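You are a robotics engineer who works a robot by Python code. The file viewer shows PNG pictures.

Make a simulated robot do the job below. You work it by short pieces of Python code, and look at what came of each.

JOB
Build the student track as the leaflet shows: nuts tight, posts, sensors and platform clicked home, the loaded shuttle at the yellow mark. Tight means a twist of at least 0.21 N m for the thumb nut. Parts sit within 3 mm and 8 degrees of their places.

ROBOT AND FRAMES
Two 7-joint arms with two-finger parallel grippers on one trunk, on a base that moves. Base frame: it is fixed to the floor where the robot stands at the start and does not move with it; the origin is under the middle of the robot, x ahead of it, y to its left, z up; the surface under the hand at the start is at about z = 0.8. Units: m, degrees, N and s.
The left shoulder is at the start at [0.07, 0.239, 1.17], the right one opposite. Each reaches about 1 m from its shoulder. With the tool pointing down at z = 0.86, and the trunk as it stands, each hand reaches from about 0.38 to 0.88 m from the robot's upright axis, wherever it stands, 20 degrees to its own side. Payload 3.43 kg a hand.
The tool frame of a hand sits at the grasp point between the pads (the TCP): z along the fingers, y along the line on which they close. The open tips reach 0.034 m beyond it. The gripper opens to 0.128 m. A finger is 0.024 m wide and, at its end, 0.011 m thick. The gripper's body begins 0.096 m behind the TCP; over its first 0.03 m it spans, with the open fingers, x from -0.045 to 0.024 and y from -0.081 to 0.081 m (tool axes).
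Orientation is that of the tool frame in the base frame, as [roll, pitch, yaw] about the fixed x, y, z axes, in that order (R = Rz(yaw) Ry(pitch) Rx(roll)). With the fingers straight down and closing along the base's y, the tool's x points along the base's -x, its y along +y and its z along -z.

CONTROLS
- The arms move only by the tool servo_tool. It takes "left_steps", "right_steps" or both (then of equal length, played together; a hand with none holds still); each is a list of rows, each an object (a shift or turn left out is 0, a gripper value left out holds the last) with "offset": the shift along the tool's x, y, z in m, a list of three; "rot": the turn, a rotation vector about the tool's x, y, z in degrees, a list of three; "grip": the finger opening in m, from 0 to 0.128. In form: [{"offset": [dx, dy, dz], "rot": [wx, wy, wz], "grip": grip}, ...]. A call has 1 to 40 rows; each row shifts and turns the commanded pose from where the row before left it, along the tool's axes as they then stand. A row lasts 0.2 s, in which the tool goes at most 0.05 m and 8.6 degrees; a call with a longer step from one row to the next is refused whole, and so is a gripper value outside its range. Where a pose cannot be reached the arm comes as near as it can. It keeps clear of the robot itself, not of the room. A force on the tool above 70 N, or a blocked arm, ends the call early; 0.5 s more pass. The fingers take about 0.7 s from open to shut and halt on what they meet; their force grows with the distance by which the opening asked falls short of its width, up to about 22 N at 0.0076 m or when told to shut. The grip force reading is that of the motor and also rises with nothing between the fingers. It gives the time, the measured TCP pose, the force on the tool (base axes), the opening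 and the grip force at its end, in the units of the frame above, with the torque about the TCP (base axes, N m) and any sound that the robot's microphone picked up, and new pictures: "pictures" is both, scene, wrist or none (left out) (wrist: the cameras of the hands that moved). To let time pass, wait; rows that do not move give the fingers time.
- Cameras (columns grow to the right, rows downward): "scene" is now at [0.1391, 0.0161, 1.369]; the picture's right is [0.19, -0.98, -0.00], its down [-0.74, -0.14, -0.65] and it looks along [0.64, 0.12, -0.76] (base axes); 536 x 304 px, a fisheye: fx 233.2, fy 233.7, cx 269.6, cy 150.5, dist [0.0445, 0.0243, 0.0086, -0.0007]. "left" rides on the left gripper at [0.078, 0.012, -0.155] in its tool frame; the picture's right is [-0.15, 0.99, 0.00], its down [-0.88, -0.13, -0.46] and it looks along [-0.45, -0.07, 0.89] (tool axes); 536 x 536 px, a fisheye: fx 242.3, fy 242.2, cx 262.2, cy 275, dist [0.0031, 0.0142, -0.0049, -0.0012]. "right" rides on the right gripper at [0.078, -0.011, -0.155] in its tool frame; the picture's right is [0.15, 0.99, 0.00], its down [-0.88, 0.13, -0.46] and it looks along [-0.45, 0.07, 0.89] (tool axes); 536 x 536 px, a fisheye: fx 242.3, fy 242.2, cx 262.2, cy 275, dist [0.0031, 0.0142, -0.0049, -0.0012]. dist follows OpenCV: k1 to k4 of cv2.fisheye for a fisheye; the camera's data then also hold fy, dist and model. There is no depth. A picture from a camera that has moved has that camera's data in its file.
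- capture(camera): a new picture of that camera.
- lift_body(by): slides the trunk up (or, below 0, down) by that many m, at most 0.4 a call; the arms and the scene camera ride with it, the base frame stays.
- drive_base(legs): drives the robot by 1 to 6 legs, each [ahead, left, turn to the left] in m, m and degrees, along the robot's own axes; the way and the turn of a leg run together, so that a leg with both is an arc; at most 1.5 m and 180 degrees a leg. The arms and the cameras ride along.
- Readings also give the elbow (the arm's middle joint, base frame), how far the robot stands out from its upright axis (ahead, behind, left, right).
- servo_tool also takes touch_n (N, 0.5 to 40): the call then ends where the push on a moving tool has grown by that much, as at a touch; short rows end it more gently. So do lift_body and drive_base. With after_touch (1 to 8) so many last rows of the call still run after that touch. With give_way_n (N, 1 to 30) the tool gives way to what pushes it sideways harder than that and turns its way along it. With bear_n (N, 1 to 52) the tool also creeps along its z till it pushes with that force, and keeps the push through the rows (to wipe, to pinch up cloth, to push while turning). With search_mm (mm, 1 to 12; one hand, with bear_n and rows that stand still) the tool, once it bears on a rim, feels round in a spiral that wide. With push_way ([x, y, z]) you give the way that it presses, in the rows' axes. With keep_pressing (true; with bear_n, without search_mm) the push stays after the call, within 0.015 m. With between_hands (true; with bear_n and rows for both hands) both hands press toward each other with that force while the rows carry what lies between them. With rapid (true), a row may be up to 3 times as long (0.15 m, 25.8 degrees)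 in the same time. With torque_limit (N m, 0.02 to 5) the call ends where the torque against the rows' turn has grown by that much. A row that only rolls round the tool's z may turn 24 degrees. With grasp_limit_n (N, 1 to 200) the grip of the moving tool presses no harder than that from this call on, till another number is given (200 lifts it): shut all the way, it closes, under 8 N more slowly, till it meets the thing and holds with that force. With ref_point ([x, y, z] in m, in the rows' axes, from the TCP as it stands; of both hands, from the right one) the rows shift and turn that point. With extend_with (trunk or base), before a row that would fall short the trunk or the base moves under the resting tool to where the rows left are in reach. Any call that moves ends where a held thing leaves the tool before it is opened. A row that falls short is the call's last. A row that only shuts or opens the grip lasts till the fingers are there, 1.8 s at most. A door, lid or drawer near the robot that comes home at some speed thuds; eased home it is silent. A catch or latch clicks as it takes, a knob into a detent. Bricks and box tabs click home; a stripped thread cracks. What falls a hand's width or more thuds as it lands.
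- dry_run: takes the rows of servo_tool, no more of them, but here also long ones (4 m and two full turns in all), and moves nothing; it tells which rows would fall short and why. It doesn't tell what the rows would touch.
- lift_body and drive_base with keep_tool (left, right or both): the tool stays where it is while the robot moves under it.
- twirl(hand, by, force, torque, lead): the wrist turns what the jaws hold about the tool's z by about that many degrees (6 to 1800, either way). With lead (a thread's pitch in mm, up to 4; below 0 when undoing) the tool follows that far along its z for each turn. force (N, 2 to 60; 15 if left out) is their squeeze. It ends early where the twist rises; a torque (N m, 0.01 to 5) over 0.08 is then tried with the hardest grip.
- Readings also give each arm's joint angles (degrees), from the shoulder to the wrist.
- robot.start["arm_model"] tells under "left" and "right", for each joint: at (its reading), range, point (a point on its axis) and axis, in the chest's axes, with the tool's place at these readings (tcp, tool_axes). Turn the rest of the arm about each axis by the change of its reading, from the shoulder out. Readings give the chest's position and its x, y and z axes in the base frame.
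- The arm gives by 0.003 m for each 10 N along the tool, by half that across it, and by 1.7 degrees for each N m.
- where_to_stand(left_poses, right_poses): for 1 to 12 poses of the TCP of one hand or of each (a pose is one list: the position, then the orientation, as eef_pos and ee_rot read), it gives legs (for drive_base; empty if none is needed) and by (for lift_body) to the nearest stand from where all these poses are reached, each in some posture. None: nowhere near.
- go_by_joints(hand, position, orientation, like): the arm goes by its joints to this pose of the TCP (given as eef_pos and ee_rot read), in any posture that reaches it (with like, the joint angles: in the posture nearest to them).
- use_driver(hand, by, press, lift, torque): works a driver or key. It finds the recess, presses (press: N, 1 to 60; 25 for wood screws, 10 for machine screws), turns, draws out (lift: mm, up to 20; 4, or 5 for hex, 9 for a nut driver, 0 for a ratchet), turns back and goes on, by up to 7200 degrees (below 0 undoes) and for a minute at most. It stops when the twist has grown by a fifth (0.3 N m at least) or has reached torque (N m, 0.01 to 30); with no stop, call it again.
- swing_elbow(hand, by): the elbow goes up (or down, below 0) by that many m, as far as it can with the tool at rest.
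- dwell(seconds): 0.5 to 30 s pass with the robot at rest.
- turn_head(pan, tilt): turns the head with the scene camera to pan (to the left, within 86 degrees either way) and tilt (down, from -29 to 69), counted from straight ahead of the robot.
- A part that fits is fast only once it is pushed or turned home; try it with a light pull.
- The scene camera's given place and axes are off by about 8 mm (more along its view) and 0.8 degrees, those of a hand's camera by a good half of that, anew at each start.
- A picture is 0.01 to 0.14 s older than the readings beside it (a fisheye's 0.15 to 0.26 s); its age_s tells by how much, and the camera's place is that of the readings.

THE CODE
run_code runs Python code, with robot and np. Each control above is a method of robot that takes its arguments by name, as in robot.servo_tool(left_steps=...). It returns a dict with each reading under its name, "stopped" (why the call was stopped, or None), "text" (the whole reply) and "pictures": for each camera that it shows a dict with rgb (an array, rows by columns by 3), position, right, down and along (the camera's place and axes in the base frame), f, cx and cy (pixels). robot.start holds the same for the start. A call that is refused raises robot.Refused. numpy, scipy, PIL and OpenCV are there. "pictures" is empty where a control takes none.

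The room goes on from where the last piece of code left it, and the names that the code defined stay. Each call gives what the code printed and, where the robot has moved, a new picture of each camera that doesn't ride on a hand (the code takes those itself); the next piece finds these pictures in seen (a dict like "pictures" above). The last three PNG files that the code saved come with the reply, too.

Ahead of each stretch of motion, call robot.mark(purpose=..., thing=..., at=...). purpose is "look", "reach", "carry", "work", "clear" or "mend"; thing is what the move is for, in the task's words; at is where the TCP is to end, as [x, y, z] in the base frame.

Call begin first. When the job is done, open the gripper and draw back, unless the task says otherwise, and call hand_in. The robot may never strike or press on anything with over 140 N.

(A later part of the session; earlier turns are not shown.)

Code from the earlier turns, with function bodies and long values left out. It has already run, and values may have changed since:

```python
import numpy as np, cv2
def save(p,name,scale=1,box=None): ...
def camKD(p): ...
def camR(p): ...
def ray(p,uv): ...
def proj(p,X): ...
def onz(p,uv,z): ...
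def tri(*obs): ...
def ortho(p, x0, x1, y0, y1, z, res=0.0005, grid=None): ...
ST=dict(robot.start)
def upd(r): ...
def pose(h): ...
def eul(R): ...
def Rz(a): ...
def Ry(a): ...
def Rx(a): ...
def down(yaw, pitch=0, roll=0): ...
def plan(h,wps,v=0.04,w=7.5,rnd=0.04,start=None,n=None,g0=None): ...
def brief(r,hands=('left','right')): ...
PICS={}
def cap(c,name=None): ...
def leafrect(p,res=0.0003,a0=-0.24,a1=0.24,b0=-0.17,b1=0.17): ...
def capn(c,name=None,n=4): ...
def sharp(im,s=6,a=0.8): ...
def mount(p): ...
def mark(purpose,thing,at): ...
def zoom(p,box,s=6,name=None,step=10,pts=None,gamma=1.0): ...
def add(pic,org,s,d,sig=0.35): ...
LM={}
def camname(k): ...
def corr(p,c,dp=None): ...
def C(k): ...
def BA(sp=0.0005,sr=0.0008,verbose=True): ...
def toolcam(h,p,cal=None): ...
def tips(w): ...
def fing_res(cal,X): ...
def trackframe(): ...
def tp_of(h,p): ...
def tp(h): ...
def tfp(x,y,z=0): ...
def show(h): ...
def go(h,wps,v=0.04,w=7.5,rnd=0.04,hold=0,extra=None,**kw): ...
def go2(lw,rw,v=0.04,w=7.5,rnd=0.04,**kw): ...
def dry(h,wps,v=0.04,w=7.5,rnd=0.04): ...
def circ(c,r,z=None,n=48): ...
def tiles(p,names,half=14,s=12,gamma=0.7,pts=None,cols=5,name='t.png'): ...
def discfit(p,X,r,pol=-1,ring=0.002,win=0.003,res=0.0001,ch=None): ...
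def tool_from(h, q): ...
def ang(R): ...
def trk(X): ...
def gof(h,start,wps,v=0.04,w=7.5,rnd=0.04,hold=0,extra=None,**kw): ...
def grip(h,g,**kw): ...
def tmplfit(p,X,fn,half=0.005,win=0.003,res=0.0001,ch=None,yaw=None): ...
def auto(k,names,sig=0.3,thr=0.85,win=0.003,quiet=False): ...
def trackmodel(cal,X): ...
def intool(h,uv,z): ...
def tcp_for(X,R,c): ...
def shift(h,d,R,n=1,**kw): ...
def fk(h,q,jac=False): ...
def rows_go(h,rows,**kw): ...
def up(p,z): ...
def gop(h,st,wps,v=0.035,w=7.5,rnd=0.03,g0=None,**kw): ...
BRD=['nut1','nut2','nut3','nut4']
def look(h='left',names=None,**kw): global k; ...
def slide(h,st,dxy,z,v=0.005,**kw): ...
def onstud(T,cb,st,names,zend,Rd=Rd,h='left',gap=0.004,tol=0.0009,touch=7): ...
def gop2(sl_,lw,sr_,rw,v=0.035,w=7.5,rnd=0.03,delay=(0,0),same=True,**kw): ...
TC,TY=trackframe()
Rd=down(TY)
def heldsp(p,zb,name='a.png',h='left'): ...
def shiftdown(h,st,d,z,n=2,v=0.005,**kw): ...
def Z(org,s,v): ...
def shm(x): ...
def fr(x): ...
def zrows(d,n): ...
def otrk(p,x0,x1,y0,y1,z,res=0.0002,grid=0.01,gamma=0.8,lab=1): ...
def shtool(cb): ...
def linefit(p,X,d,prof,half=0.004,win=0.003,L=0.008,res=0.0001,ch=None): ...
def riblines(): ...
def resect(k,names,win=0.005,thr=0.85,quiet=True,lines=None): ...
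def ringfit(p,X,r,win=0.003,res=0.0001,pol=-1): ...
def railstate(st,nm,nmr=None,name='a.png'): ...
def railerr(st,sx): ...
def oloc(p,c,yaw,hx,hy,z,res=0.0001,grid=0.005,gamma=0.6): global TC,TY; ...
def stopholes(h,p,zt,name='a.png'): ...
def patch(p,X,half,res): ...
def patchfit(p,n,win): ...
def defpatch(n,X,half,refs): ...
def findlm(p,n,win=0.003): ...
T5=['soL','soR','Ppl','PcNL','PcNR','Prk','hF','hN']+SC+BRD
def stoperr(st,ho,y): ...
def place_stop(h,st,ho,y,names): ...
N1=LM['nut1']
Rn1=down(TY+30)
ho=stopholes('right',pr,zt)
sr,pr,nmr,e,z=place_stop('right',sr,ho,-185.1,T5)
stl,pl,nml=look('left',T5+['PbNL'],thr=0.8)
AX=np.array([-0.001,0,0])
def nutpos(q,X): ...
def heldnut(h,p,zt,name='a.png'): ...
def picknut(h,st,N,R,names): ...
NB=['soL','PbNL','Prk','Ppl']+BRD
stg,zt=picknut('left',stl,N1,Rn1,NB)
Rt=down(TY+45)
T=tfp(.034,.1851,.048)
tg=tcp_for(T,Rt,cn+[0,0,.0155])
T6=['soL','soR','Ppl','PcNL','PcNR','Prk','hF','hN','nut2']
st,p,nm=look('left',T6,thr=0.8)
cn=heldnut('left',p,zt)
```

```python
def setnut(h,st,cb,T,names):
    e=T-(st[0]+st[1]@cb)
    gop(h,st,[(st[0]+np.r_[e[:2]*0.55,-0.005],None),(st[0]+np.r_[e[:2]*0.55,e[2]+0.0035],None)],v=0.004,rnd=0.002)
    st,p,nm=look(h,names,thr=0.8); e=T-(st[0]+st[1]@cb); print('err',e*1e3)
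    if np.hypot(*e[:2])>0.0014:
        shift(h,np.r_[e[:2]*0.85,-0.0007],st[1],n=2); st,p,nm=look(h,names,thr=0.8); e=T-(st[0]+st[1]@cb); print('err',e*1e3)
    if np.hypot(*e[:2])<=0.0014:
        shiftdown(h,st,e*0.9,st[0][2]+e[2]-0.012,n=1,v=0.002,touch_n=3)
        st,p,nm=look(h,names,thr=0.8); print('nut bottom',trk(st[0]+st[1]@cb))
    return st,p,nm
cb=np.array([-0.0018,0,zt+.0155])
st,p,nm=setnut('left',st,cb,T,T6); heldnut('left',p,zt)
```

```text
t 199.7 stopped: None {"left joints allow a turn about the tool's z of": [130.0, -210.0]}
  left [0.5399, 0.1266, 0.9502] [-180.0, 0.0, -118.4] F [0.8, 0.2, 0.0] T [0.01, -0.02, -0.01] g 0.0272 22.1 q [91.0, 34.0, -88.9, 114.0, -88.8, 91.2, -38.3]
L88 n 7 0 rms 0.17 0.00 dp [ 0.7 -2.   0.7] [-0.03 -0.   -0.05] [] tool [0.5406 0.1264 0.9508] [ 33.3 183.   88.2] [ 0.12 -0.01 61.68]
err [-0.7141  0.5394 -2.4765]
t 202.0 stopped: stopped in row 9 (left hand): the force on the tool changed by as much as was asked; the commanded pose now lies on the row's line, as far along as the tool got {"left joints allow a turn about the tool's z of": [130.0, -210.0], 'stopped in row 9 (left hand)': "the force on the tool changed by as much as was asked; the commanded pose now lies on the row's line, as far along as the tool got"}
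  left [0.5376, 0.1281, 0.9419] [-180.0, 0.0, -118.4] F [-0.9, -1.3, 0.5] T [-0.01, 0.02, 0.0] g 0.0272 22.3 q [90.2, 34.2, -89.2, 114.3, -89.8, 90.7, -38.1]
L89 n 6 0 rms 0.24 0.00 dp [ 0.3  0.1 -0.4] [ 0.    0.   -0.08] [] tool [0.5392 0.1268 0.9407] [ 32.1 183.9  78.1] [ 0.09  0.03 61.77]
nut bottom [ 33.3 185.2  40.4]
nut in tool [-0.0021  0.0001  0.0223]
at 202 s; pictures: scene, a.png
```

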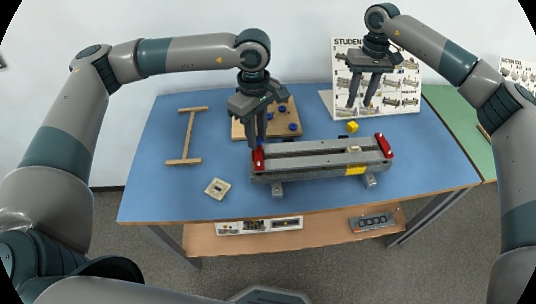

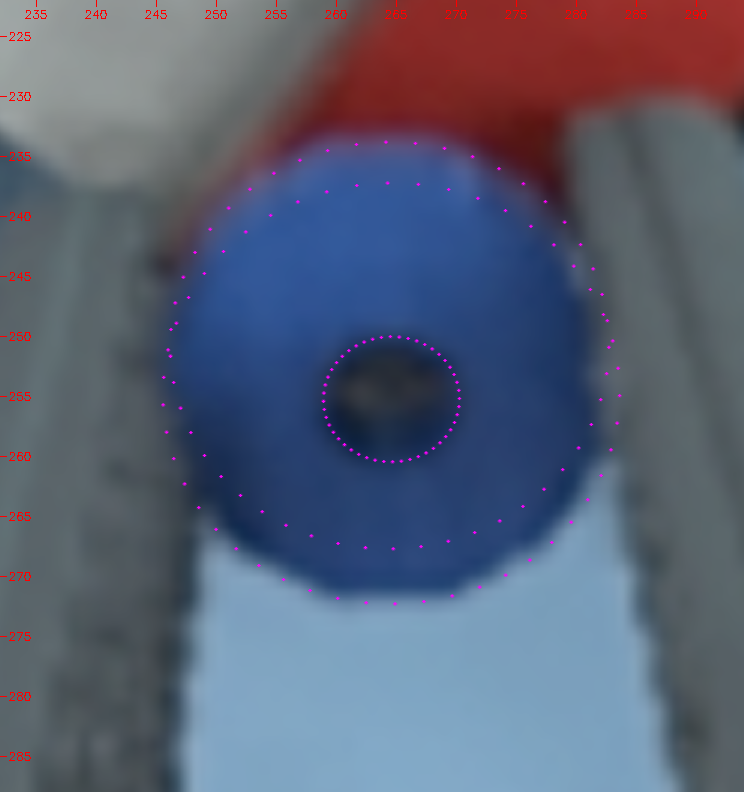

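```python
mark('work','thumb nut',up(st[0],0.936))
r=upd(robot.twirl(hand='left',by=360,force=12,torque=0.3,lead=1.25)); print(r['text'])
st,p,nm=look('left',T6,thr=0.8); 
q=C(nm); 
def nutz(q,T):
    best=None
    for z in np.arange(0.046,0.060,0.0002):
        X=up(T,TC[2]+z); uv,Y,s_=ringfit(q,X,.0044,win=0.0003)
        if best is None or s_>best[0]: best=(s_,z)
    return best[1]*1e3
print('nut top',nutz(q,T),'before',nutz(C('L89'),T)); heldnut('left',p,zt)
```

```text
clock: 227.8
left_eef_pos: [0.5387, 0.127, 0.941]
left_ee_rot: [179.9, -0.2, -118.2]
left_contact_force: [0.5, 0.6, -0.1]
left_mean force: [-0.07, 0.02, -0.02]
left_torque: [-0.02, 0.01, 0.0]
left_grip_width: 0.0422
left_finger_force: 0.1
left_joint angles: [81.6, 33.5, -78.1, 114.2, -93.6, 99.3, -38.6]
left_elbow: [0.444, 0.4509, 1.1265]
right_eef_pos: [0.7075, -0.1452, 0.9867]
right_ee_rot: [-180.0, 0.0, -163.6]
right_contact_force: [0.4, -0.2, 0.1]
right_mean force: [-0.03, -0.11, -0.18]
right_torque: [0.02, -0.02, -0.02]
right_grip_width: 0.0423
right_finger_force: 0.1
right_joint angles: [90.3, 24.8, -82.0, 77.3, -91.8, 97.8, -144.0]
right_elbow: [0.4731, -0.3905, 1.1842]
trunk travel left (down, up): [-0.655, 0.285]
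robot x, y, heading: [0.002, -0.0003, 0.0]
stands out: [0.762, 0.299, 0.523, 0.469]
chest position: [0.0048, 0.0001, 1.1726]
chest axes: [[1.0, 0.0, -0.0048], [0.0, 1.0, -0.0001], [0.0048, 0.0001, 1.0]]
head pan, tilt: [10.7, 48.9]
fingers rolled: 360.0
strokes: 4
L90 n 6 0 rms 0.29 0.00 dp [ 0.5 -1.3 -0.8] [-0.01 -0.01 -0.1 ] [('Ppl', [-0.4, 0.5])] tool [0.5398 0.1277 0.9398] [ 32.9 184.5  77.3] [ 0.16  0.17 61.92]
nut top 54.19999999999995 before 54.99999999999994
nut in tool [-0.0011  0.0001  0.0223]
at 228 s; pictures: scene, a.png
```

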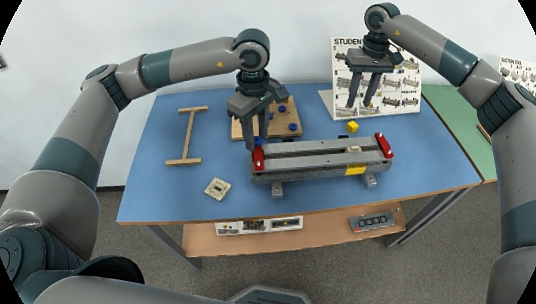

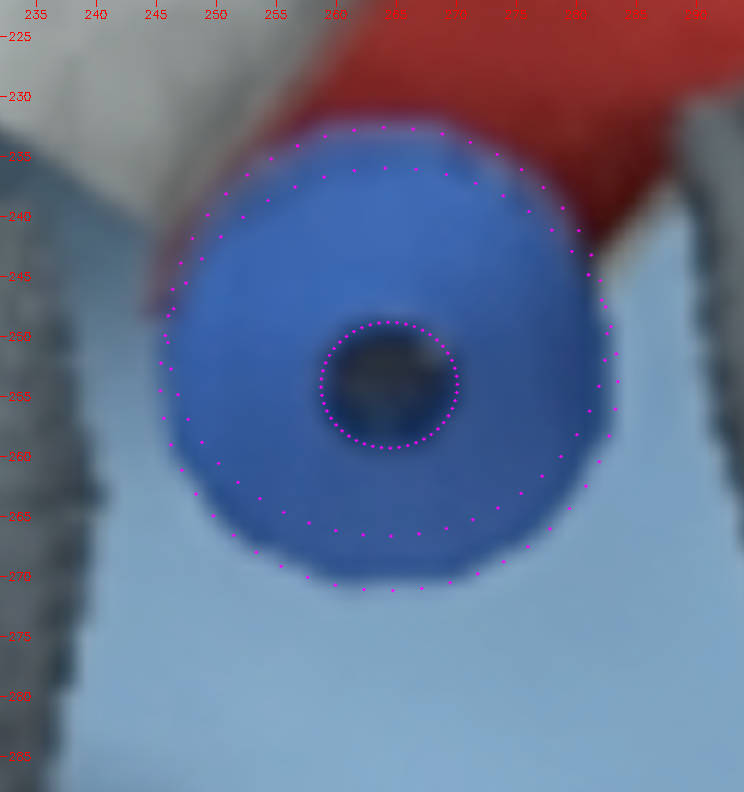

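```python
def tw(h,by,torque=0.3,lead=1.25,force=15):
    r=upd(robot.twirl(hand=h,by=by,force=force,torque=torque,lead=lead)); brief(r,[h]); print(r[h+'_elbow']); return r
r=tw('left',1800)
st,p,nm=look('left',T6,thr=0.8); print('nut top',nutz(C(nm),T)); heldnut('left',p,zt)
```

```text
t 302.1 stopped: the twist at the wrist rose to the torque asked for {'left_mean force': [-0.05, 0.03, 0.16], 'right_mean force': [0.07, 0.11, 0.12], 'fingers rolled': 1087.0, 'strokes': 9}
  left [0.5385, 0.1285, 0.9372] [-180.0, -0.3, -94.5] F [0.5, 0.8, 0.5] T [-0.01, -0.01, -0.02] g 0.0424 0.0 q [75.4, 32.3, -70.4, 114.3, -96.9, 105.2, -15.5]
[0.4379, 0.4428, 1.0881]
L91 n 4 0 rms 0.31 0.00 dp [ 0.4 -2.1 -0. ] [-0.02  0.02  0.  ] [('nut2', [0.1, -0.7])] tool [0.5403 0.1277 0.9364] [ 33.3 184.4  73.8] [ 0.06  0.23 85.51]
nut top 51.599999999999966
nut in tool [-0.001   0.0003  0.0223]
at 302 s; pictures: scene, a.png
```

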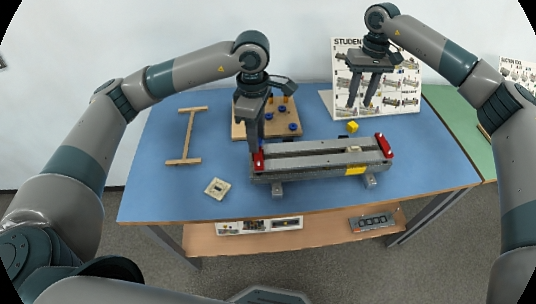

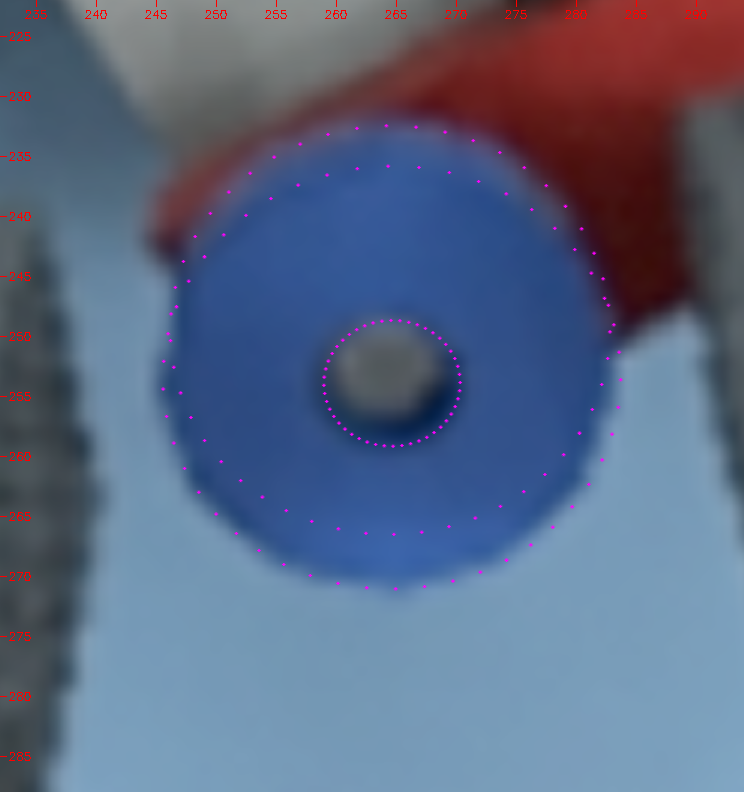

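```python
N3=LM['nut3']; Rn3=down(TY)
mark('reach','thumb nut',up(N3,0.8515))
tg=tcp_for(N3,Rn3,AX)
gop('left',st,[(up(st[0],0.985),None,0.042),(up(tg,0.955),Rn3,0.042),(up(tg,0.882),Rn3,0.042)],rnd=0.025)
NB=['soL','PbNL','Prk','Ppl','nut2','nut3','nut4']
stl,pl,nml=look('left',NB,thr=0.8); print((tg-stl[0])*1e3, ST['left_elbow'])
zoom(pl,(205,205,325,305),8,'a.png',gamma=0.8,pts=proj(C(nml),np.r_[circ(N3,.0148),circ(N3,.004)]))
```

```text
t 305.6 stopped: None {"left joints allow a turn about the tool's z of": [50.0, -290.0]}
  left [0.7368, 0.1344, 0.8822] [-179.9, 0.0, -163.1] F [0.6, 0.0, -0.2] T [0.0, -0.02, 0.0] g 0.0424 0.0 q [82.6, 20.4, -84.0, 68.0, -98.0, 90.3, -116.1]
L92 n 3 0 rms 0.11 0.00 dp [-1.  -0.9  0.9] [ 0.    0.01 -0.  ] [] tool [0.7389 0.134  0.8846] [225.5 133.4  22. ] [ 0.12 -0.1  16.74]
[  0.8305   0.8222 -55.1232] [0.4788, 0.3593, 1.1254]
at 306 s; pictures: scene, a.png
```

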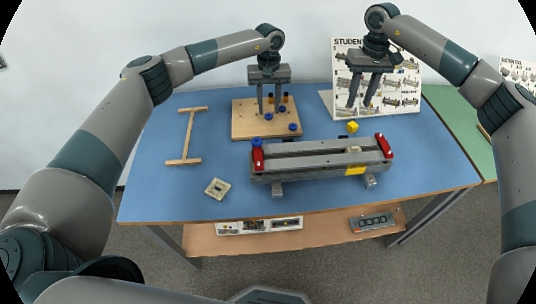

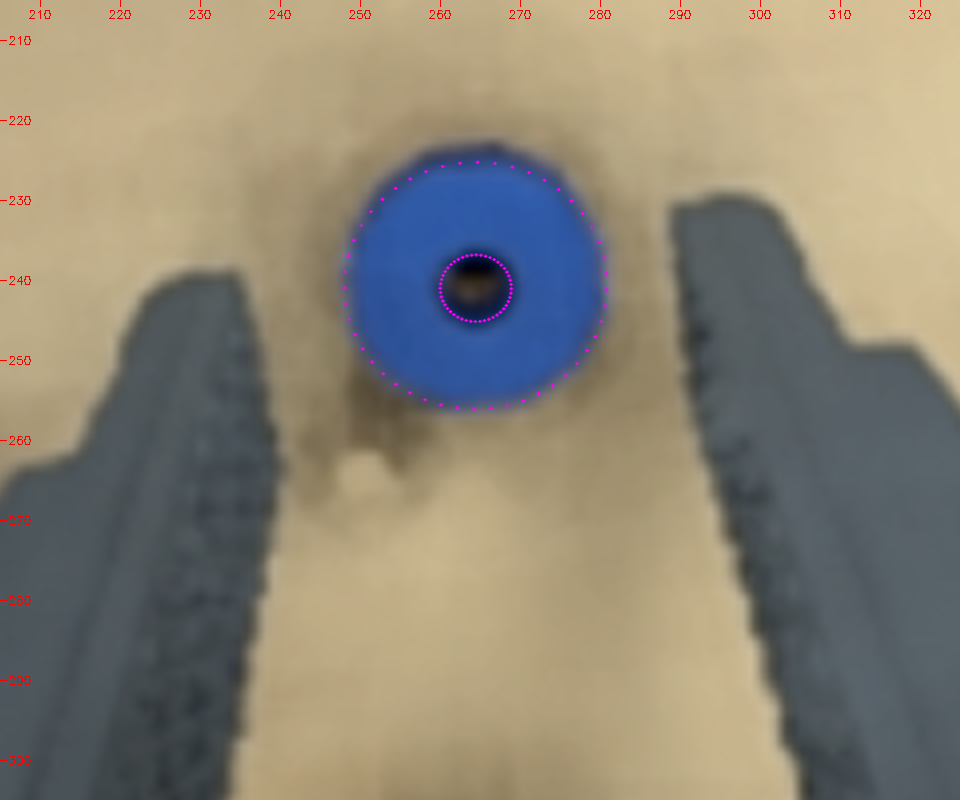

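```python
stg,zt=picknut('left',stl,N3,Rn3,NB)
cn=heldnut('left',capn('left'),zt)
Rt=down(TY+90); T=tfp(-.034,.1851,.048); tg=tcp_for(T,Rt,cn+[0,0,.0155])
mark('carry','thumb nut',tg)
gop('left',stg,[(up(stg[0],0.90),None),(up(tfp(.11,.16),0.99),down(TY+35)),(up(tg,0.995),Rt),(up(tg,0.966),Rt)],v=0.03,rnd=0.025)
T6=['soL','soR','Ppl','PcNL','PcNR','Prk','hF','hN','nut2','nut4']
st,p,nm=look('left',T6,thr=0.8); cn=heldnut('left',p,zt); cb=cn+[0.0002,0,.0155]; print(trk(st[0]+st[1]@cb))
st,p,nm=setnut('left',st,cb,T,T6); heldnut('left',p,zt); save(p,'l.png',2)
```

```text
t 306.9 stopped: None {"left joints allow a turn about the tool's z of": [50.0, -290.0]}
  left [0.7381, 0.1339, 0.8517] [-179.9, 0.1, -163.1] F [0.1, 1.2, 0.8] T [-0.03, -0.03, 0.03] g 0.0425 0.1 q [80.3, 20.2, -84.9, 67.1, -99.3, 87.9, -116.6]
L93 n 3 0 rms 0.14 0.00 dp [ 0.5 -0.2  1.9] [ 0.   -0.    0.02] [] tool [0.7392 0.135  0.8538] [226.  134.3  -8.8] [ 0.09 -0.01 16.76]
nut in tool before [-0.0015 -0.0003  0.0244]
t 307.8 stopped: None {'left_mean force': [0.43, -0.51, 2.72], 'right_mean force': [0.14, -0.12, 0.17], "left joints allow a turn about the tool's z of": [50.0, -290.0]}
  left [0.738, 0.1338, 0.852] [-179.6, 0.0, -163.3] F [-0.2, -1.5, 3.6] T [0.01, 0.02, 0.01] g 0.0288 21.5 q [80.3, 20.4, -84.8, 67.1, -99.2, 87.7, -116.7]
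nut in tool [-0.003  -0.0002  0.0246]
t 311.7 stopped: None {"left joints allow a turn about the tool's z of": [190.0, -150.0]}
  left [0.4759, 0.1085, 0.9615] [179.9, -0.2, -73.4] F [-1.0, 0.9, -0.2] T [0.0, 0.01, -0.02] g 0.0288 21.4 q [87.0, 32.7, -80.4, 124.4, -87.8, 97.7, 18.1]
L94 n 5 0 rms 0.35 0.00 dp [ 2.3 -0.8 -0.2] [-0.02  0.02 -0.  ] [('hN', [-0.7, -0.2])] tool [0.4779 0.1085 0.9617] [-32.  183.8  99.1] [  0.17   0.29 106.5 ]
nut in tool [-0.003   0.      0.0246]
[-32.1 186.4  59. ]
t 312.9 stopped: None {"left joints allow a turn about the tool's z of": [190.0, -150.0]}
  left [0.4757, 0.1066, 0.9547] [179.8, -0.2, -73.4] F [0.3, 0.9, -0.5] T [0.0, 0.01, 0.03] g 0.0288 21.5 q [86.2, 32.6, -80.9, 124.5, -88.7, 97.3, 18.3]
L95 n 5 0 rms 0.34 0.00 dp [ 1.2 -0.4  0. ] [-0.01  0.01 -0.03] [('PcNL', [0.3, 0.6])] tool [0.477  0.1071 0.9539] [-33.2 182.7  91.4] [  0.3    0.31 106.52]
err [-0.5465 -0.3891 -3.242 ]
t 314.8 stopped: stopped in row 7 (left hand): the force on the tool changed by as much as was asked; the commanded pose now lies on the row's line, as far along as the tool got {"left joints allow a turn about the tool's z of": [190.0, -150.0], 'stopped in row 7 (left hand)': "the force on the tool changed by as much as was asked; the commanded pose now lies on the row's line, as far along as the tool got"}
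  left [0.4748, 0.1067, 0.9475] [179.8, -0.1, -73.4] F [0.4, 0.4, 0.7] T [0.0, -0.03, 0.02] g 0.0288 22.0 q [85.6, 32.5, -81.2, 124.5, -89.5, 97.1, 18.2]
L96 n 5 0 rms 0.24 0.00 dp [ 1.4 -1.7 -1.3] [-0.03  0.02 -0.03] [] tool [0.4776 0.1064 0.9476] [-32.8 181.9  85. ] [  0.33   0.23 106.42]
nut bottom [-33.1 184.6  44.9]
nut in tool [-0.0031  0.      0.0246]
at 315 s; pictures: scene, a.png, l.png
```

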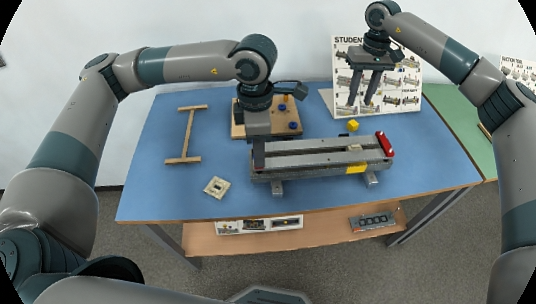

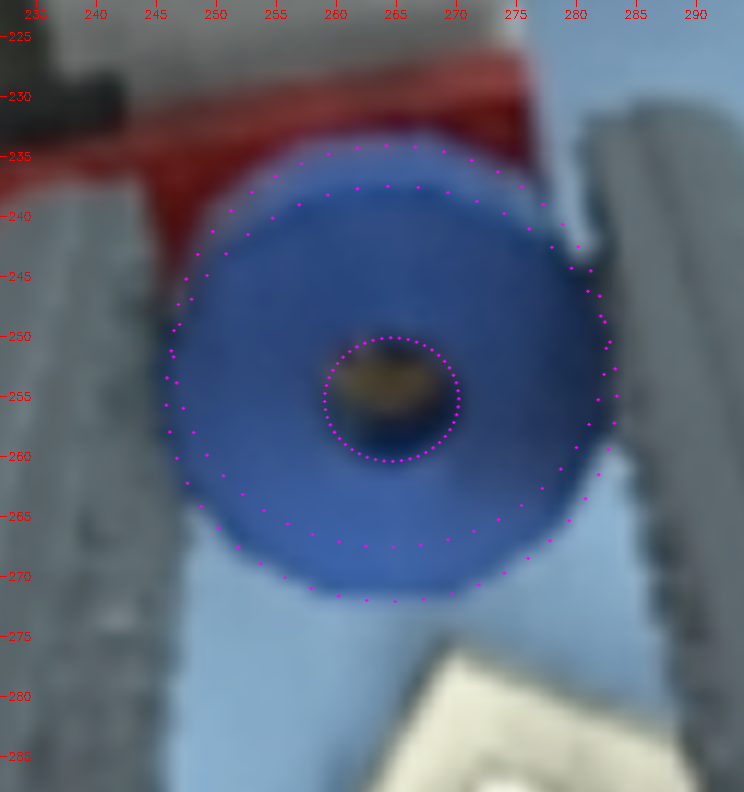

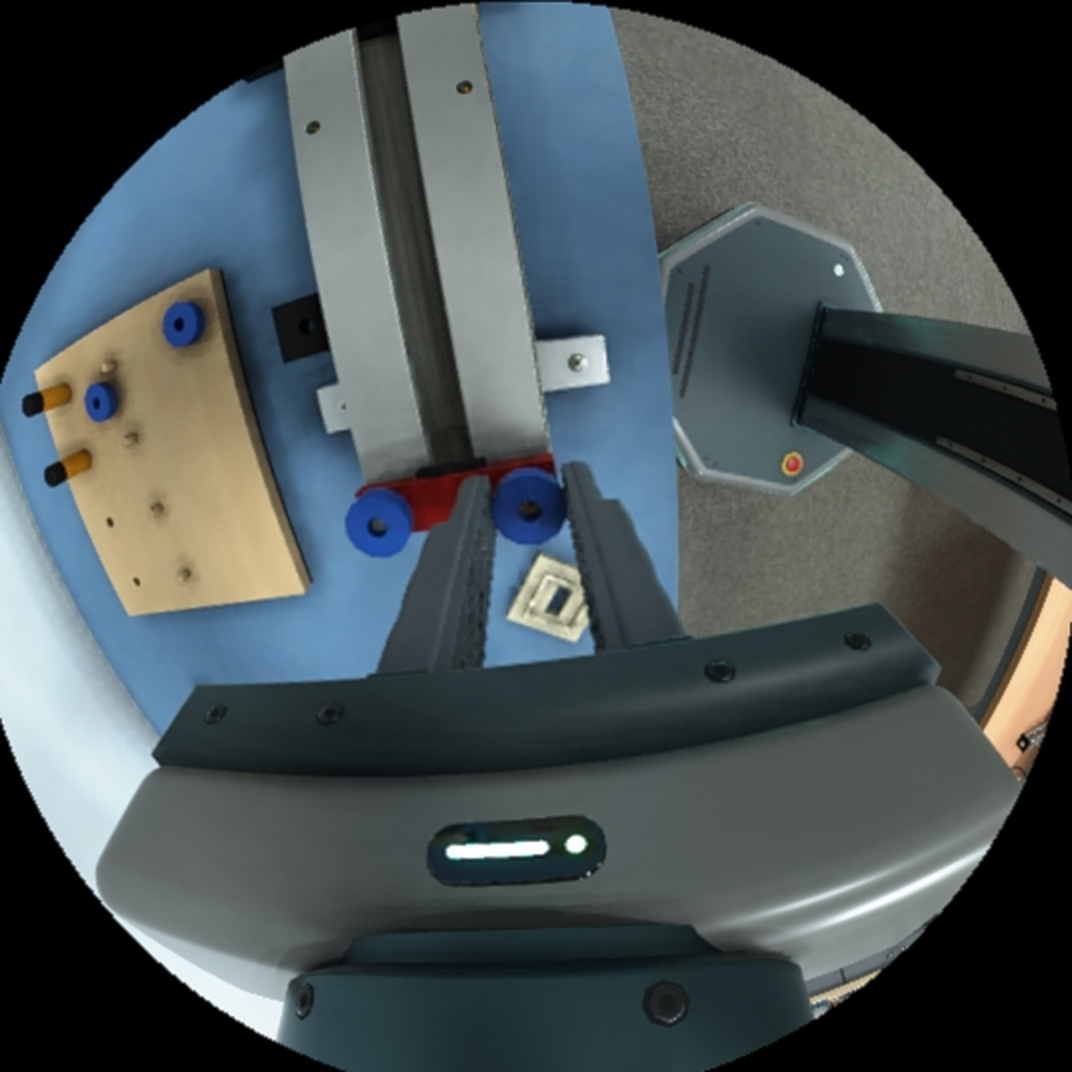

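```python
zt=0.0226; cn=heldnut('left',p,zt); cb=cn+[0.0002,0,.0155]; e=T-(st[0]+st[1]@cb); print(e)
shift('left',np.r_[e[:2],0.0012],st[1],n=2); st,p,nm=look('left',T6,thr=0.8); e=T-(st[0]+st[1]@cb); print('err',e*1e3)
shiftdown('left',st,e*0.9,st[0][2]+e[2]-0.012,n=1,v=0.002,touch_n=3)
st,p,nm=look('left',T6,thr=0.8); print('nut bottom',trk(st[0]+st[1]@cb)); heldnut('left',p,zt)
```

```text
nut in tool [-0.0022  0.0001  0.0226]
[-0.0012  0.001   0.0011]
t 315.6 stopped: None {"left joints allow a turn about the tool's z of": [190.0, -150.0]}
  left [0.4731, 0.1075, 0.9482] [179.9, -0.2, -73.4] F [0.0, -1.4, 0.8] T [0.0, -0.01, 0.04] g 0.0288 22.3 q [85.7, 32.6, -81.1, 124.8, -89.4, 97.1, 18.4]
L97 n 5 0 rms 0.39 0.00 dp [ 3.  -2.4 -1.1] [-0.02 -0.01 -0.06] [('nut2', [0.2, -0.7]), ('nut4', [-0.2, -0.8])] tool [0.4762 0.1064 0.9476] [-34.2 182.4  85.1] [  0.29   0.32 106.55]
err [0.1852 1.0217 1.0539]
t 317.7 stopped: stopped in row 8 (left hand): the force on the tool changed by as much as was asked; the commanded pose now lies on the row's line, as far along as the tool got {"left joints allow a turn about the tool's z of": [190.0, -150.0], 'stopped in row 8 (left hand)': "the force on the tool changed by as much as was asked; the commanded pose now lies on the row's line, as far along as the tool got"}
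  left [0.4737, 0.1069, 0.9421] [179.9, -0.1, -73.4] F [-0.2, -0.8, -0.1] T [0.0, 0.02, -0.02] g 0.0288 22.2 q [85.0, 32.7, -81.5, 124.9, -90.3, 96.8, 18.3]
L98 n 5 0 rms 0.35 0.00 dp [ 1.6 -1.  -0.8] [-0.02  0.02 -0.02] [('hN', [-0.6, -0.1])] tool [0.4757 0.1072 0.9414] [-34.4 183.2  78.8] [  0.27   0.18 106.45]
nut bottom [-34.7 185.1  40.7]
nut in tool [-0.0022  0.      0.0226]
at 318 s; pictures: scene, a.png
```

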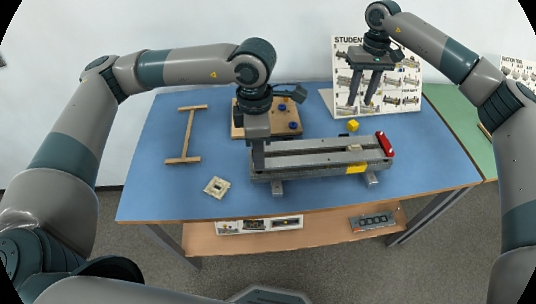

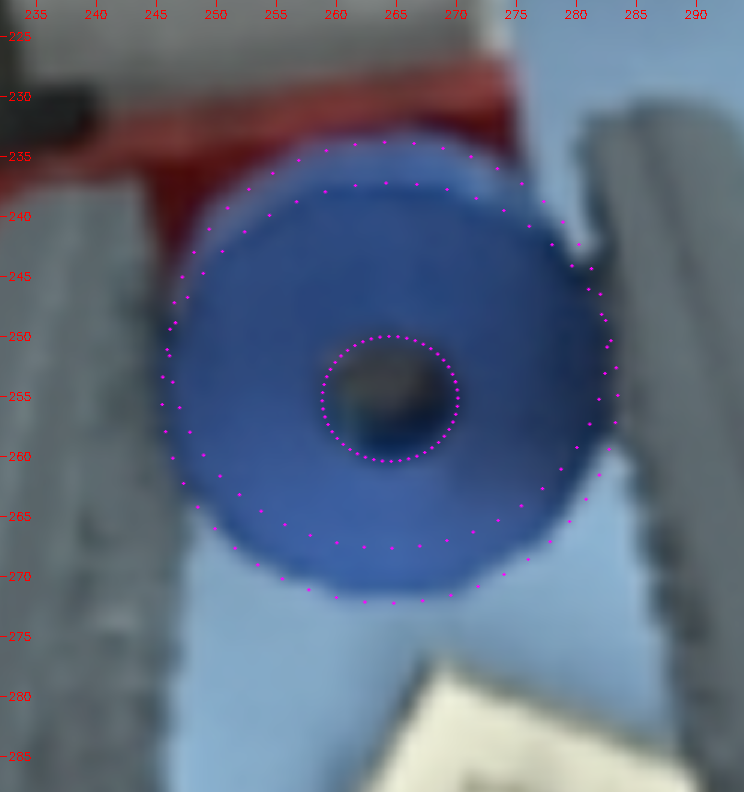

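```python
mark('work','thumb nut',up(st[0],0.936))
r=tw('left',1800)
st,p,nm=look('left',T6,thr=0.8); print('nut top',nutz(C(nm),T)); heldnut('left',p,zt)
```

```text
t 378.7 stopped: None {'left_mean force': [0.34, -0.03, -0.19], 'right_mean force': [-0.07, -0.09, 0.01], 'fingers rolled': 1070.0, 'strokes': 7}
  left [0.4733, 0.1085, 0.9387] [-179.8, 0.4, 117.5] F [-0.1, 0.2, 0.1] T [-0.02, 0.01, 0.04] g 0.0451 0.0 q [79.2, 31.8, -74.5, 125.1, -92.3, 102.8, -150.8]
[0.446, 0.4398, 1.1049]
L99 n 2 0 rms 0.20 0.00 dp [0.1 1.7 0.3] [ 0.02  0.   -0.04] [] tool [0.4748 0.1095 0.9389] [-34.7 185.7  76.3] [ -0.16  -0.39 -62.62]
nut top 53.19999999999995
nut in tool [-0.0002 -0.0004  0.0226]
at 379 s; pictures: scene, a.png
```

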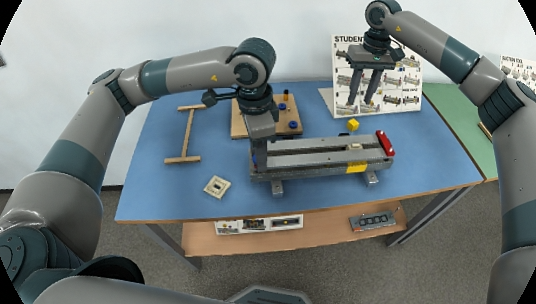

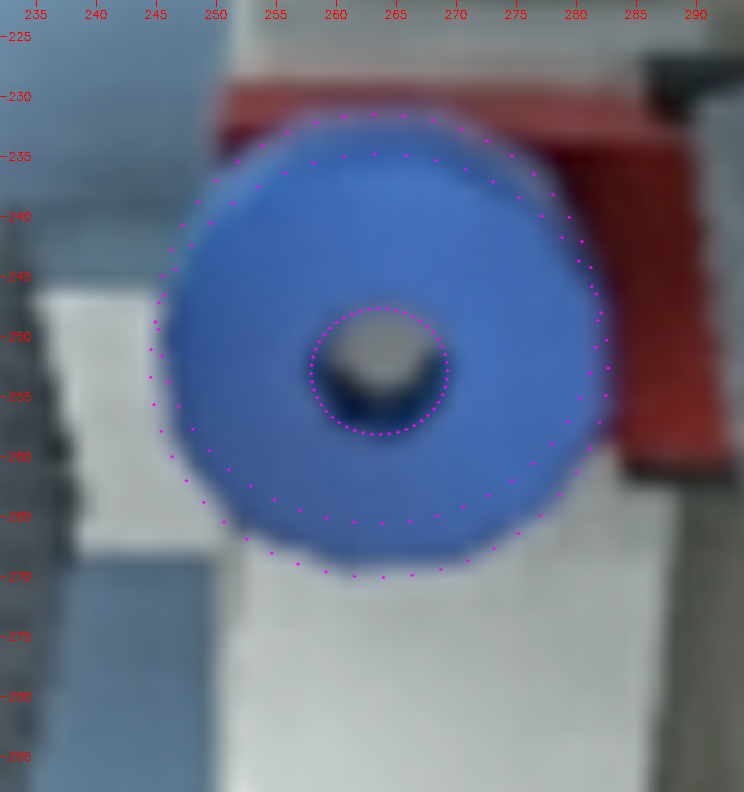

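```python
r=tw('left',900)
st,p,nm=look('left',T6,thr=0.8); print('nut top',nutz(C(nm),T)); heldnut('left',p,zt)
```

```text
t 426.9 stopped: the twist at the wrist rose to the torque asked for {'left_mean force': [0.14, -0.27, -0.15], 'right_mean force': [-0.09, 0.09, -0.06], 'fingers rolled': 380.0, 'strokes': 6}
  left [0.4732, 0.1087, 0.9383] [179.9, -0.5, -129.7] F [-0.1, -0.4, 0.0] T [-0.02, -0.02, -0.01] g 0.046 0.0 q [75.2, 30.7, -69.6, 124.8, -93.3, 107.3, -38.4]
[0.4461, 0.4318, 1.0754]
L100 n 4 0 rms 0.16 0.00 dp [-0.1 -1.2 -0.7] [-0.01  0.01 -0.04] [] tool [0.4747 0.1081 0.9378] [-35.1 184.4  75.2] [ 0.22  0.42 50.3 ]
nut top 51.19999999999997
nut in tool [-0.0006  0.0002  0.0226]
at 427 s; pictures: scene, a.png
```

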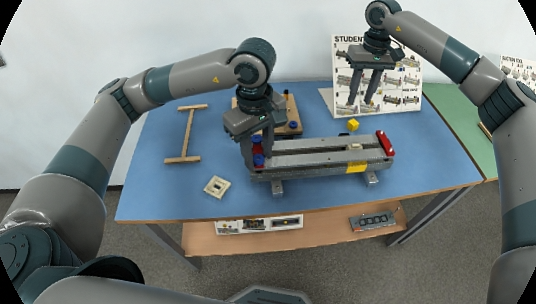

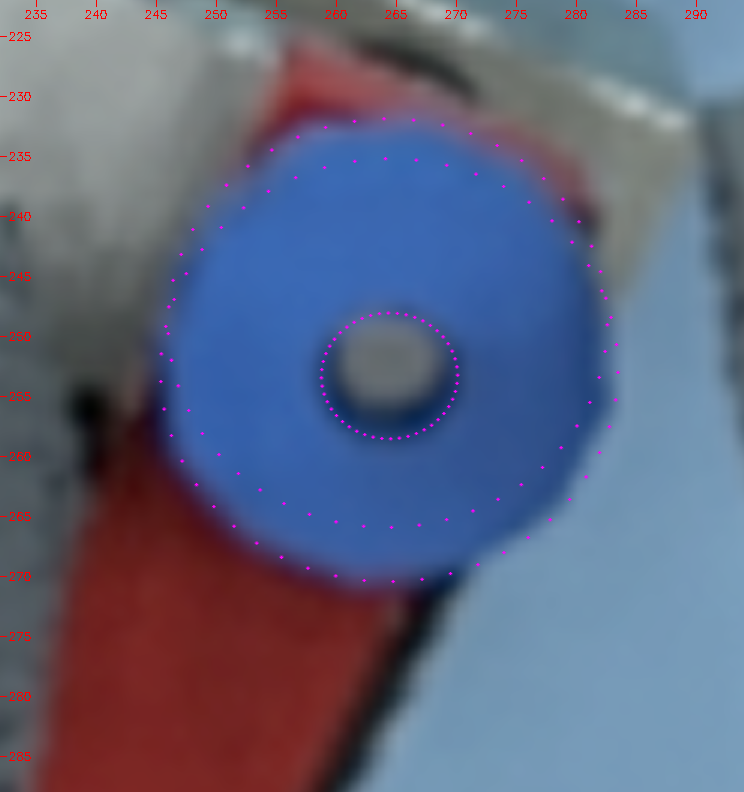

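```python
N2=LM['nut2']; sr,pr,nmr=look('right',T6,thr=0.8)
tg=tcp_for(N2,Rd,AX)
lw=[(up(st[0],0.99),None,0.044),(up(tfp(.30,.35),0.99),Rd,0.036)]
rw=[(up(tg,0.97),Rd,0.042),(up(tg,0.882),Rd,0.042)]
gop2(st,lw,sr,rw,delay=(0,5),dry=True)
mark('reach','thumb nut',up(tg,0.8515))
gop2(st,lw,sr,rw,delay=(0,5))
NB=['soL','soR','PbNL','hF','hN','PcNL','nut2','nut4']
sr,pr,nmr=look('right',NB,thr=0.8); print((tg-sr[0])*1e3); save(pr,'r.png',2)
```

```text
R101 n 5 0 rms 0.21 0.00 dp [-1.  -0.5 -0.9] [0.   0.01 0.04] [] tool [ 0.7084 -0.1459  0.9865] [ 116.  -125.9  123.9] [-0.08  0.09 16.41]
15 every row is in reach
t 431.6 stopped: None {"left joints allow a turn about the tool's z of": [30.0, -310.0], "right joints allow a turn about the tool's z of": [320.0, -30.0]}
  left [0.7467, 0.3631, 0.9928] [-179.6, 0.0, -163.1] F [0.2, 0.1, -0.4] T [0.0, 0.01, -0.01] g 0.0359 0.1 q [90.3, 38.1, -79.1, 64.4, -94.6, 99.6, -137.1]
  right [0.7047, 0.0449, 0.8836] [-180.0, 0.0, -163.6] F [-0.5, -0.2, -0.6] T [-0.01, -0.03, 0.04] g 0.0423 0.1 q [84.2, 2.9, -86.6, 62.1, -96.8, 89.9, -137.4]
R102 n 4 0 rms 0.15 0.00 dp [ 1.3 -0.7 -1.8] [0.01 0.01 0.03] [] tool [0.7051 0.0444 0.8824] [167.4  57.4  19.8] [-0.07  0.09 16.4 ]
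[ -1.1214  -0.6241 -53.4773]
at 432 s; pictures: scene, r.png
```

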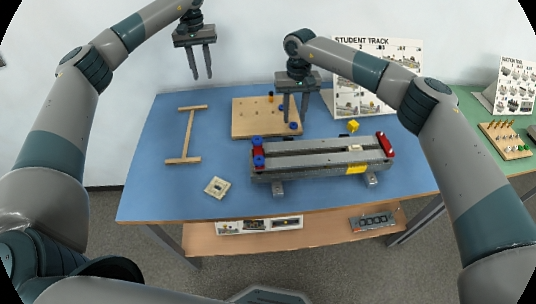

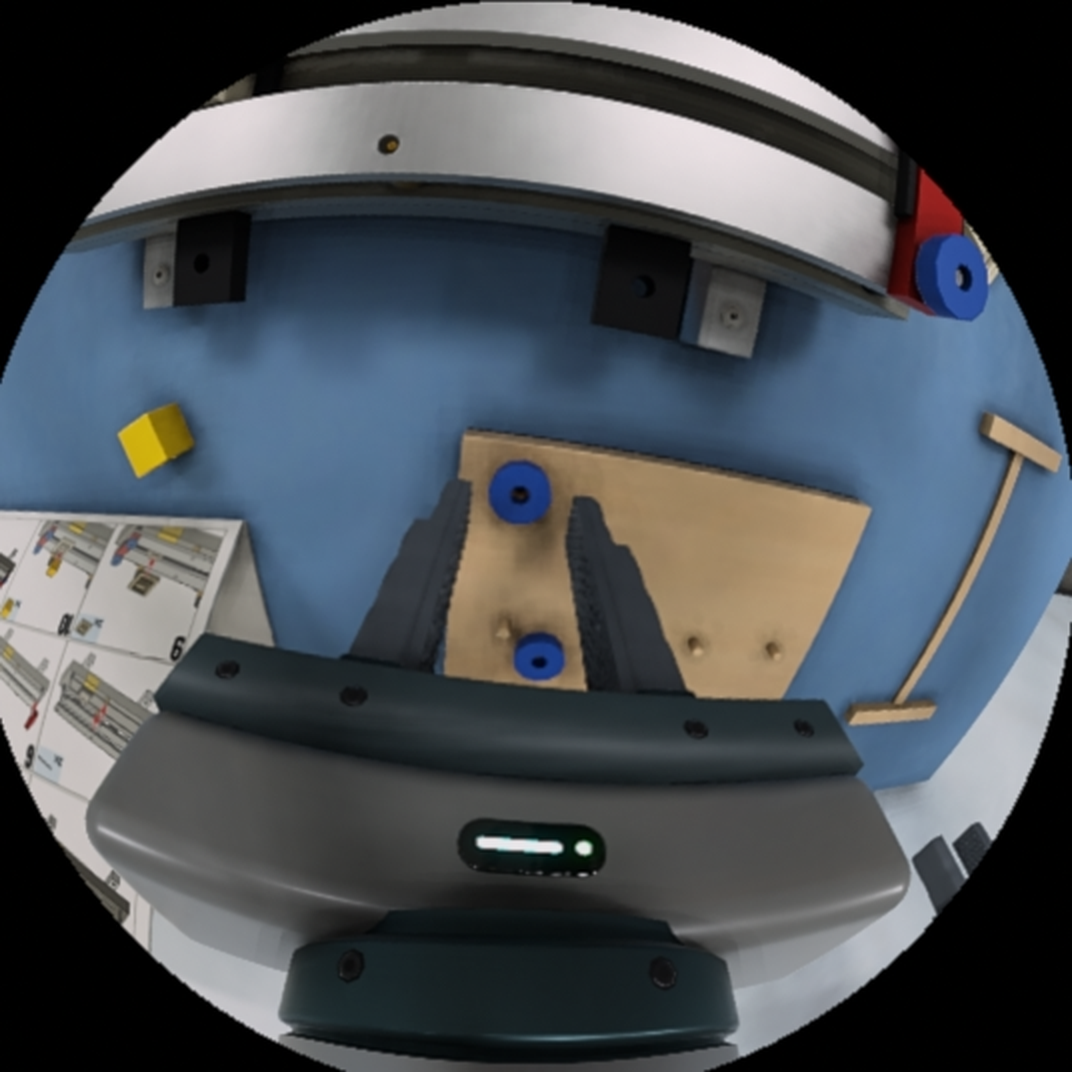

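```python
stg,zt=picknut('right',sr,N2,Rd,NB); zt=0.5*zt+0.5*(ST['right_eef_pos'][2]-0.8292); print(zt)
cn=heldnut('right',capn('right'),zt)
Rt=Rd; T=tfp(.034,-.1851,.048); tg=tcp_for(T,Rt,cn+[0,0,.0155])
mark('carry','thumb nut',tg)
gop('right',stg,[(up(stg[0],0.91),None),(up(tfp(.11,-.05),0.99),Rt),(up(tg,0.995),Rt),(up(tg,0.966),Rt)],v=0.03,rnd=0.025)
defpatch('Pcu',onz(C('R102'),np.array([141,443])/2,0.826),0.012,['R102'])
T7=['soL','soR','PcNL','PcNR','hF','hN','nut4','scFR']
sr,pr,nmr=look('right',T7,thr=0.8); cn=heldnut('right',pr,zt); cb=cn+[0.0001,0,.0155]; print(trk(sr[0]+sr[1]@cb))
sr,pr,nmr=setnut('right',sr,cb,T,T7); heldnut('right',pr,zt); save(pr,'r.png',2)
```

```text
t 433.1 stopped: None {"right joints allow a turn about the tool's z of": [330.0, -30.0]}
  right [0.7027, 0.0434, 0.8518] [-179.9, -0.2, -163.1] F [0.2, 0.2, 1.0] T [-0.02, 0.02, 0.02] g 0.0423 0.1 q [82.0, 2.8, -87.8, 61.3, -98.1, 87.7, -138.4]
R103 n 3 0 rms 0.31 0.00 dp [ 0.4 -0.7 -0.2] [0.02 0.01 0.02] [('PbNL', [0.7, 0.0])] tool [0.7047 0.0429 0.8523] [166.5  56.  -10.3] [-0.13  0.14 16.9 ]
nut in tool before [-0.0007  0.0012  0.0234]
t 434.2 stopped: None {'left_mean force': [0.07, -0.2, 0.24], 'right_mean force': [0.29, -0.11, 0.03], "right joints allow a turn about the tool's z of": [330.0, -30.0]}
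  right [0.7025, 0.0435, 0.8519] [-179.8, -0.1, -163.1] F [-0.3, -0.8, -0.6] T [0.01, 0.02, 0.03] g 0.0288 21.7 q [82.0, 2.8, -87.8, 61.4, -98.1, 87.7, -138.3]
0.022893926235604767
nut in tool [-0.0013  0.0003  0.0229]
t 438.3 stopped: None {"right joints allow a turn about the tool's z of": [310.0, -30.0]}
  right [0.6426, -0.2261, 0.9636] [179.7, 0.2, -163.1] F [0.7, 0.6, 0.0] T [-0.02, 0.01, 0.01] g 0.0288 22.1 q [88.2, 39.3, -81.7, 95.2, -90.9, 96.8, -141.2]
R104 n 5 0 rms 0.26 0.00 dp [ 0.7 -1.3 -1.6] [-0.   -0.01 -0.01] [] tool [ 0.6436 -0.2268  0.9634] [  30.7 -184.9  100.9] [ 0.24 -0.12 16.93]
nut in tool [-0.0013  0.0003  0.0229]
[  32.  -184.4   62.5]
t 439.6 stopped: None {"right joints allow a turn about the tool's z of": [310.0, -30.0]}
  right [0.6445, -0.2258, 0.9531] [179.7, 0.2, -163.1] F [0.1, -0.1, -0.5] T [-0.05, -0.01, 0.01] g 0.0288 21.8 q [87.3, 39.2, -82.0, 94.9, -91.7, 96.0, -141.4]
R105 n 5 0 rms 0.22 0.00 dp [ 0.6 -0.3  0.3] [ 0.01 -0.01 -0.01] [] tool [ 0.6455 -0.2263  0.9538] [  32.7 -184.9   91.2] [ 0.25 -0.09 16.91]
err [ 0.2754 -0.6109 -4.7869]
t 442.1 stopped: stopped in row 10 (right hand): the force on the tool changed by as much as was asked; the commanded pose now lies on the row's line, as far along as the tool got {"right joints allow a turn about the tool's z of": [310.0, -30.0], 'stopped in row 10 (right hand)': "the force on the tool changed by as much as was asked; the commanded pose now lies on the row's line, as far along as the tool got"}
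  right [0.6448, -0.2262, 0.9428] [179.8, 0.1, -163.1] F [-0.7, 0.0, 0.4] T [-0.11, 0.04, 0.02] g 0.0288 21.7 q [86.4, 39.2, -82.4, 94.9, -92.5, 95.2, -141.5]
R106 n 5 0 rms 0.27 0.00 dp [-0.4 -0.6 -0.4] [ 0.01 -0.01  0.02] [] tool [ 0.6457 -0.2266  0.9412] [  32.7 -185.3   78.6] [ 0.09  0.02 16.89]
nut bottom [  33.9 -184.9   40.2]
nut in tool [-0.0013  0.0004  0.0229]
at 442 s; pictures: scene, a.png, r.png
```

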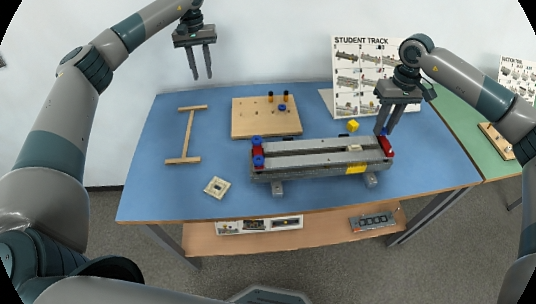

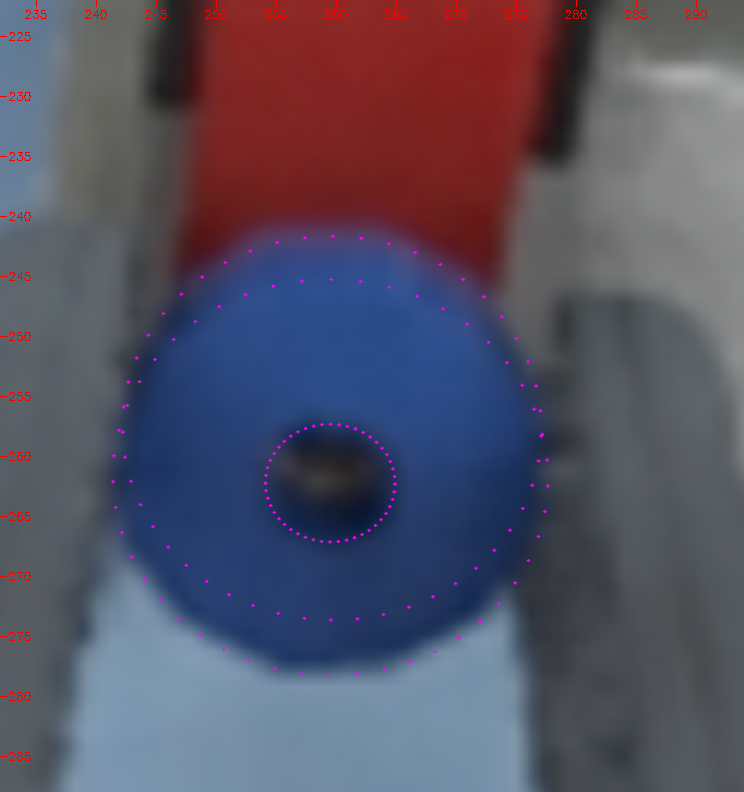

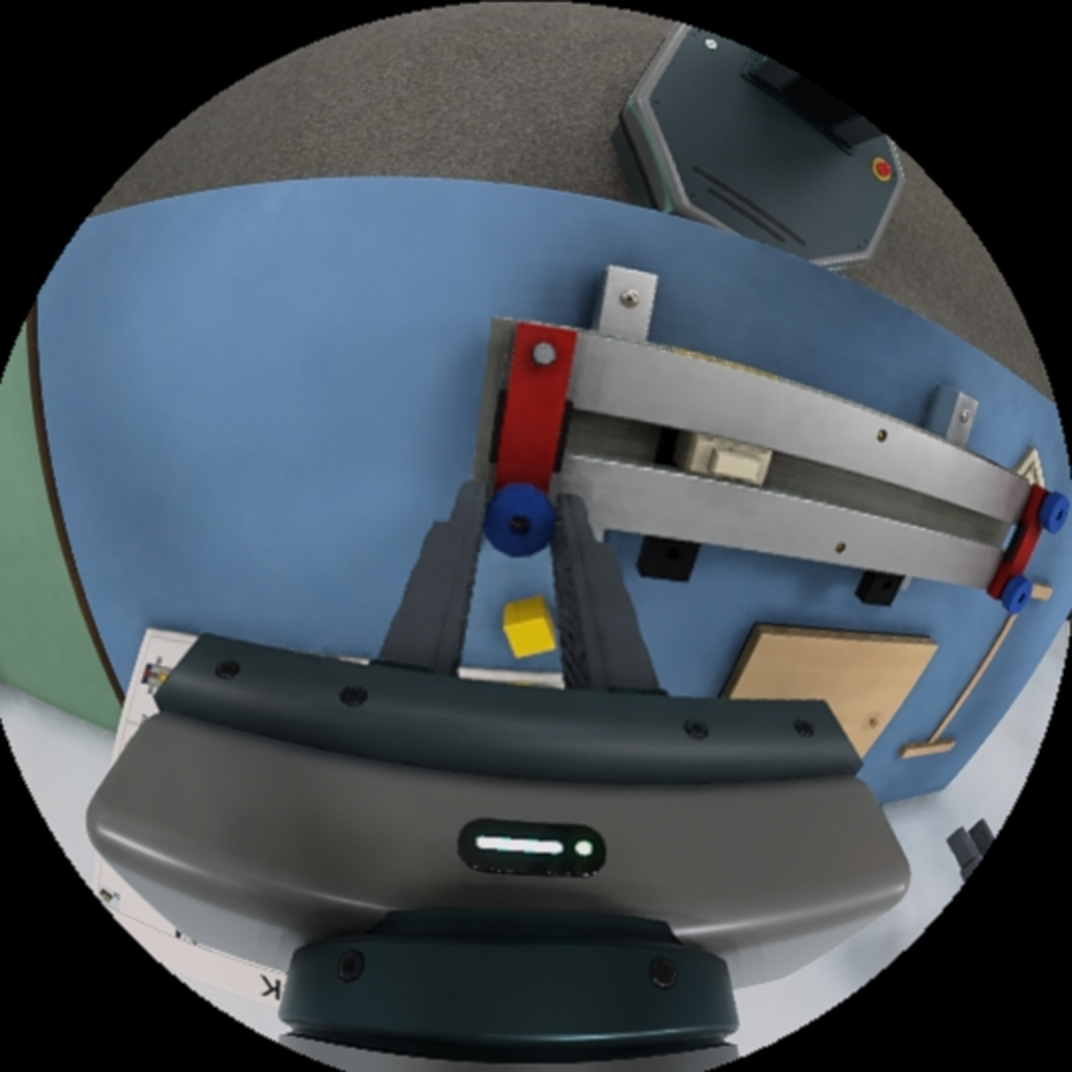

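```python
mark('work','thumb nut',up(sr[0],0.936))
r=tw('right',1800)
sr,pr,nmr=look('right',T7,thr=0.8); print('nut top',nutz(C(nmr),T)); heldnut('right',pr,zt)
```

```text
t 502.9 stopped: None {'left_mean force': [0.0, 0.06, 0.25], 'right_mean force': [-0.06, 0.01, -0.44], 'fingers rolled': 1190.0, 'strokes': 7}
  right [0.6455, -0.2263, 0.9387] [-178.9, -0.1, -93.5] F [0.2, 0.2, 0.2] T [-0.02, -0.01, 0.0] g 0.045 0.0 q [73.3, 36.3, -62.7, 95.9, -103.3, 107.5, 147.6]
[0.4216, -0.4683, 1.0776]
R107 n 1 0 rms 0.05 0.00 dp [ 0.3 -1.1 -0.8] [-0.02 -0.   -0.  ] [] tool [ 0.646  -0.2267  0.937 ] [  33.  -185.5   74.4] [-1.09  0.28 86.51]
nut top 54.19999999999995
nut in tool [-0.0018  0.0005  0.0229]
at 503 s; pictures: scene, a.png
```

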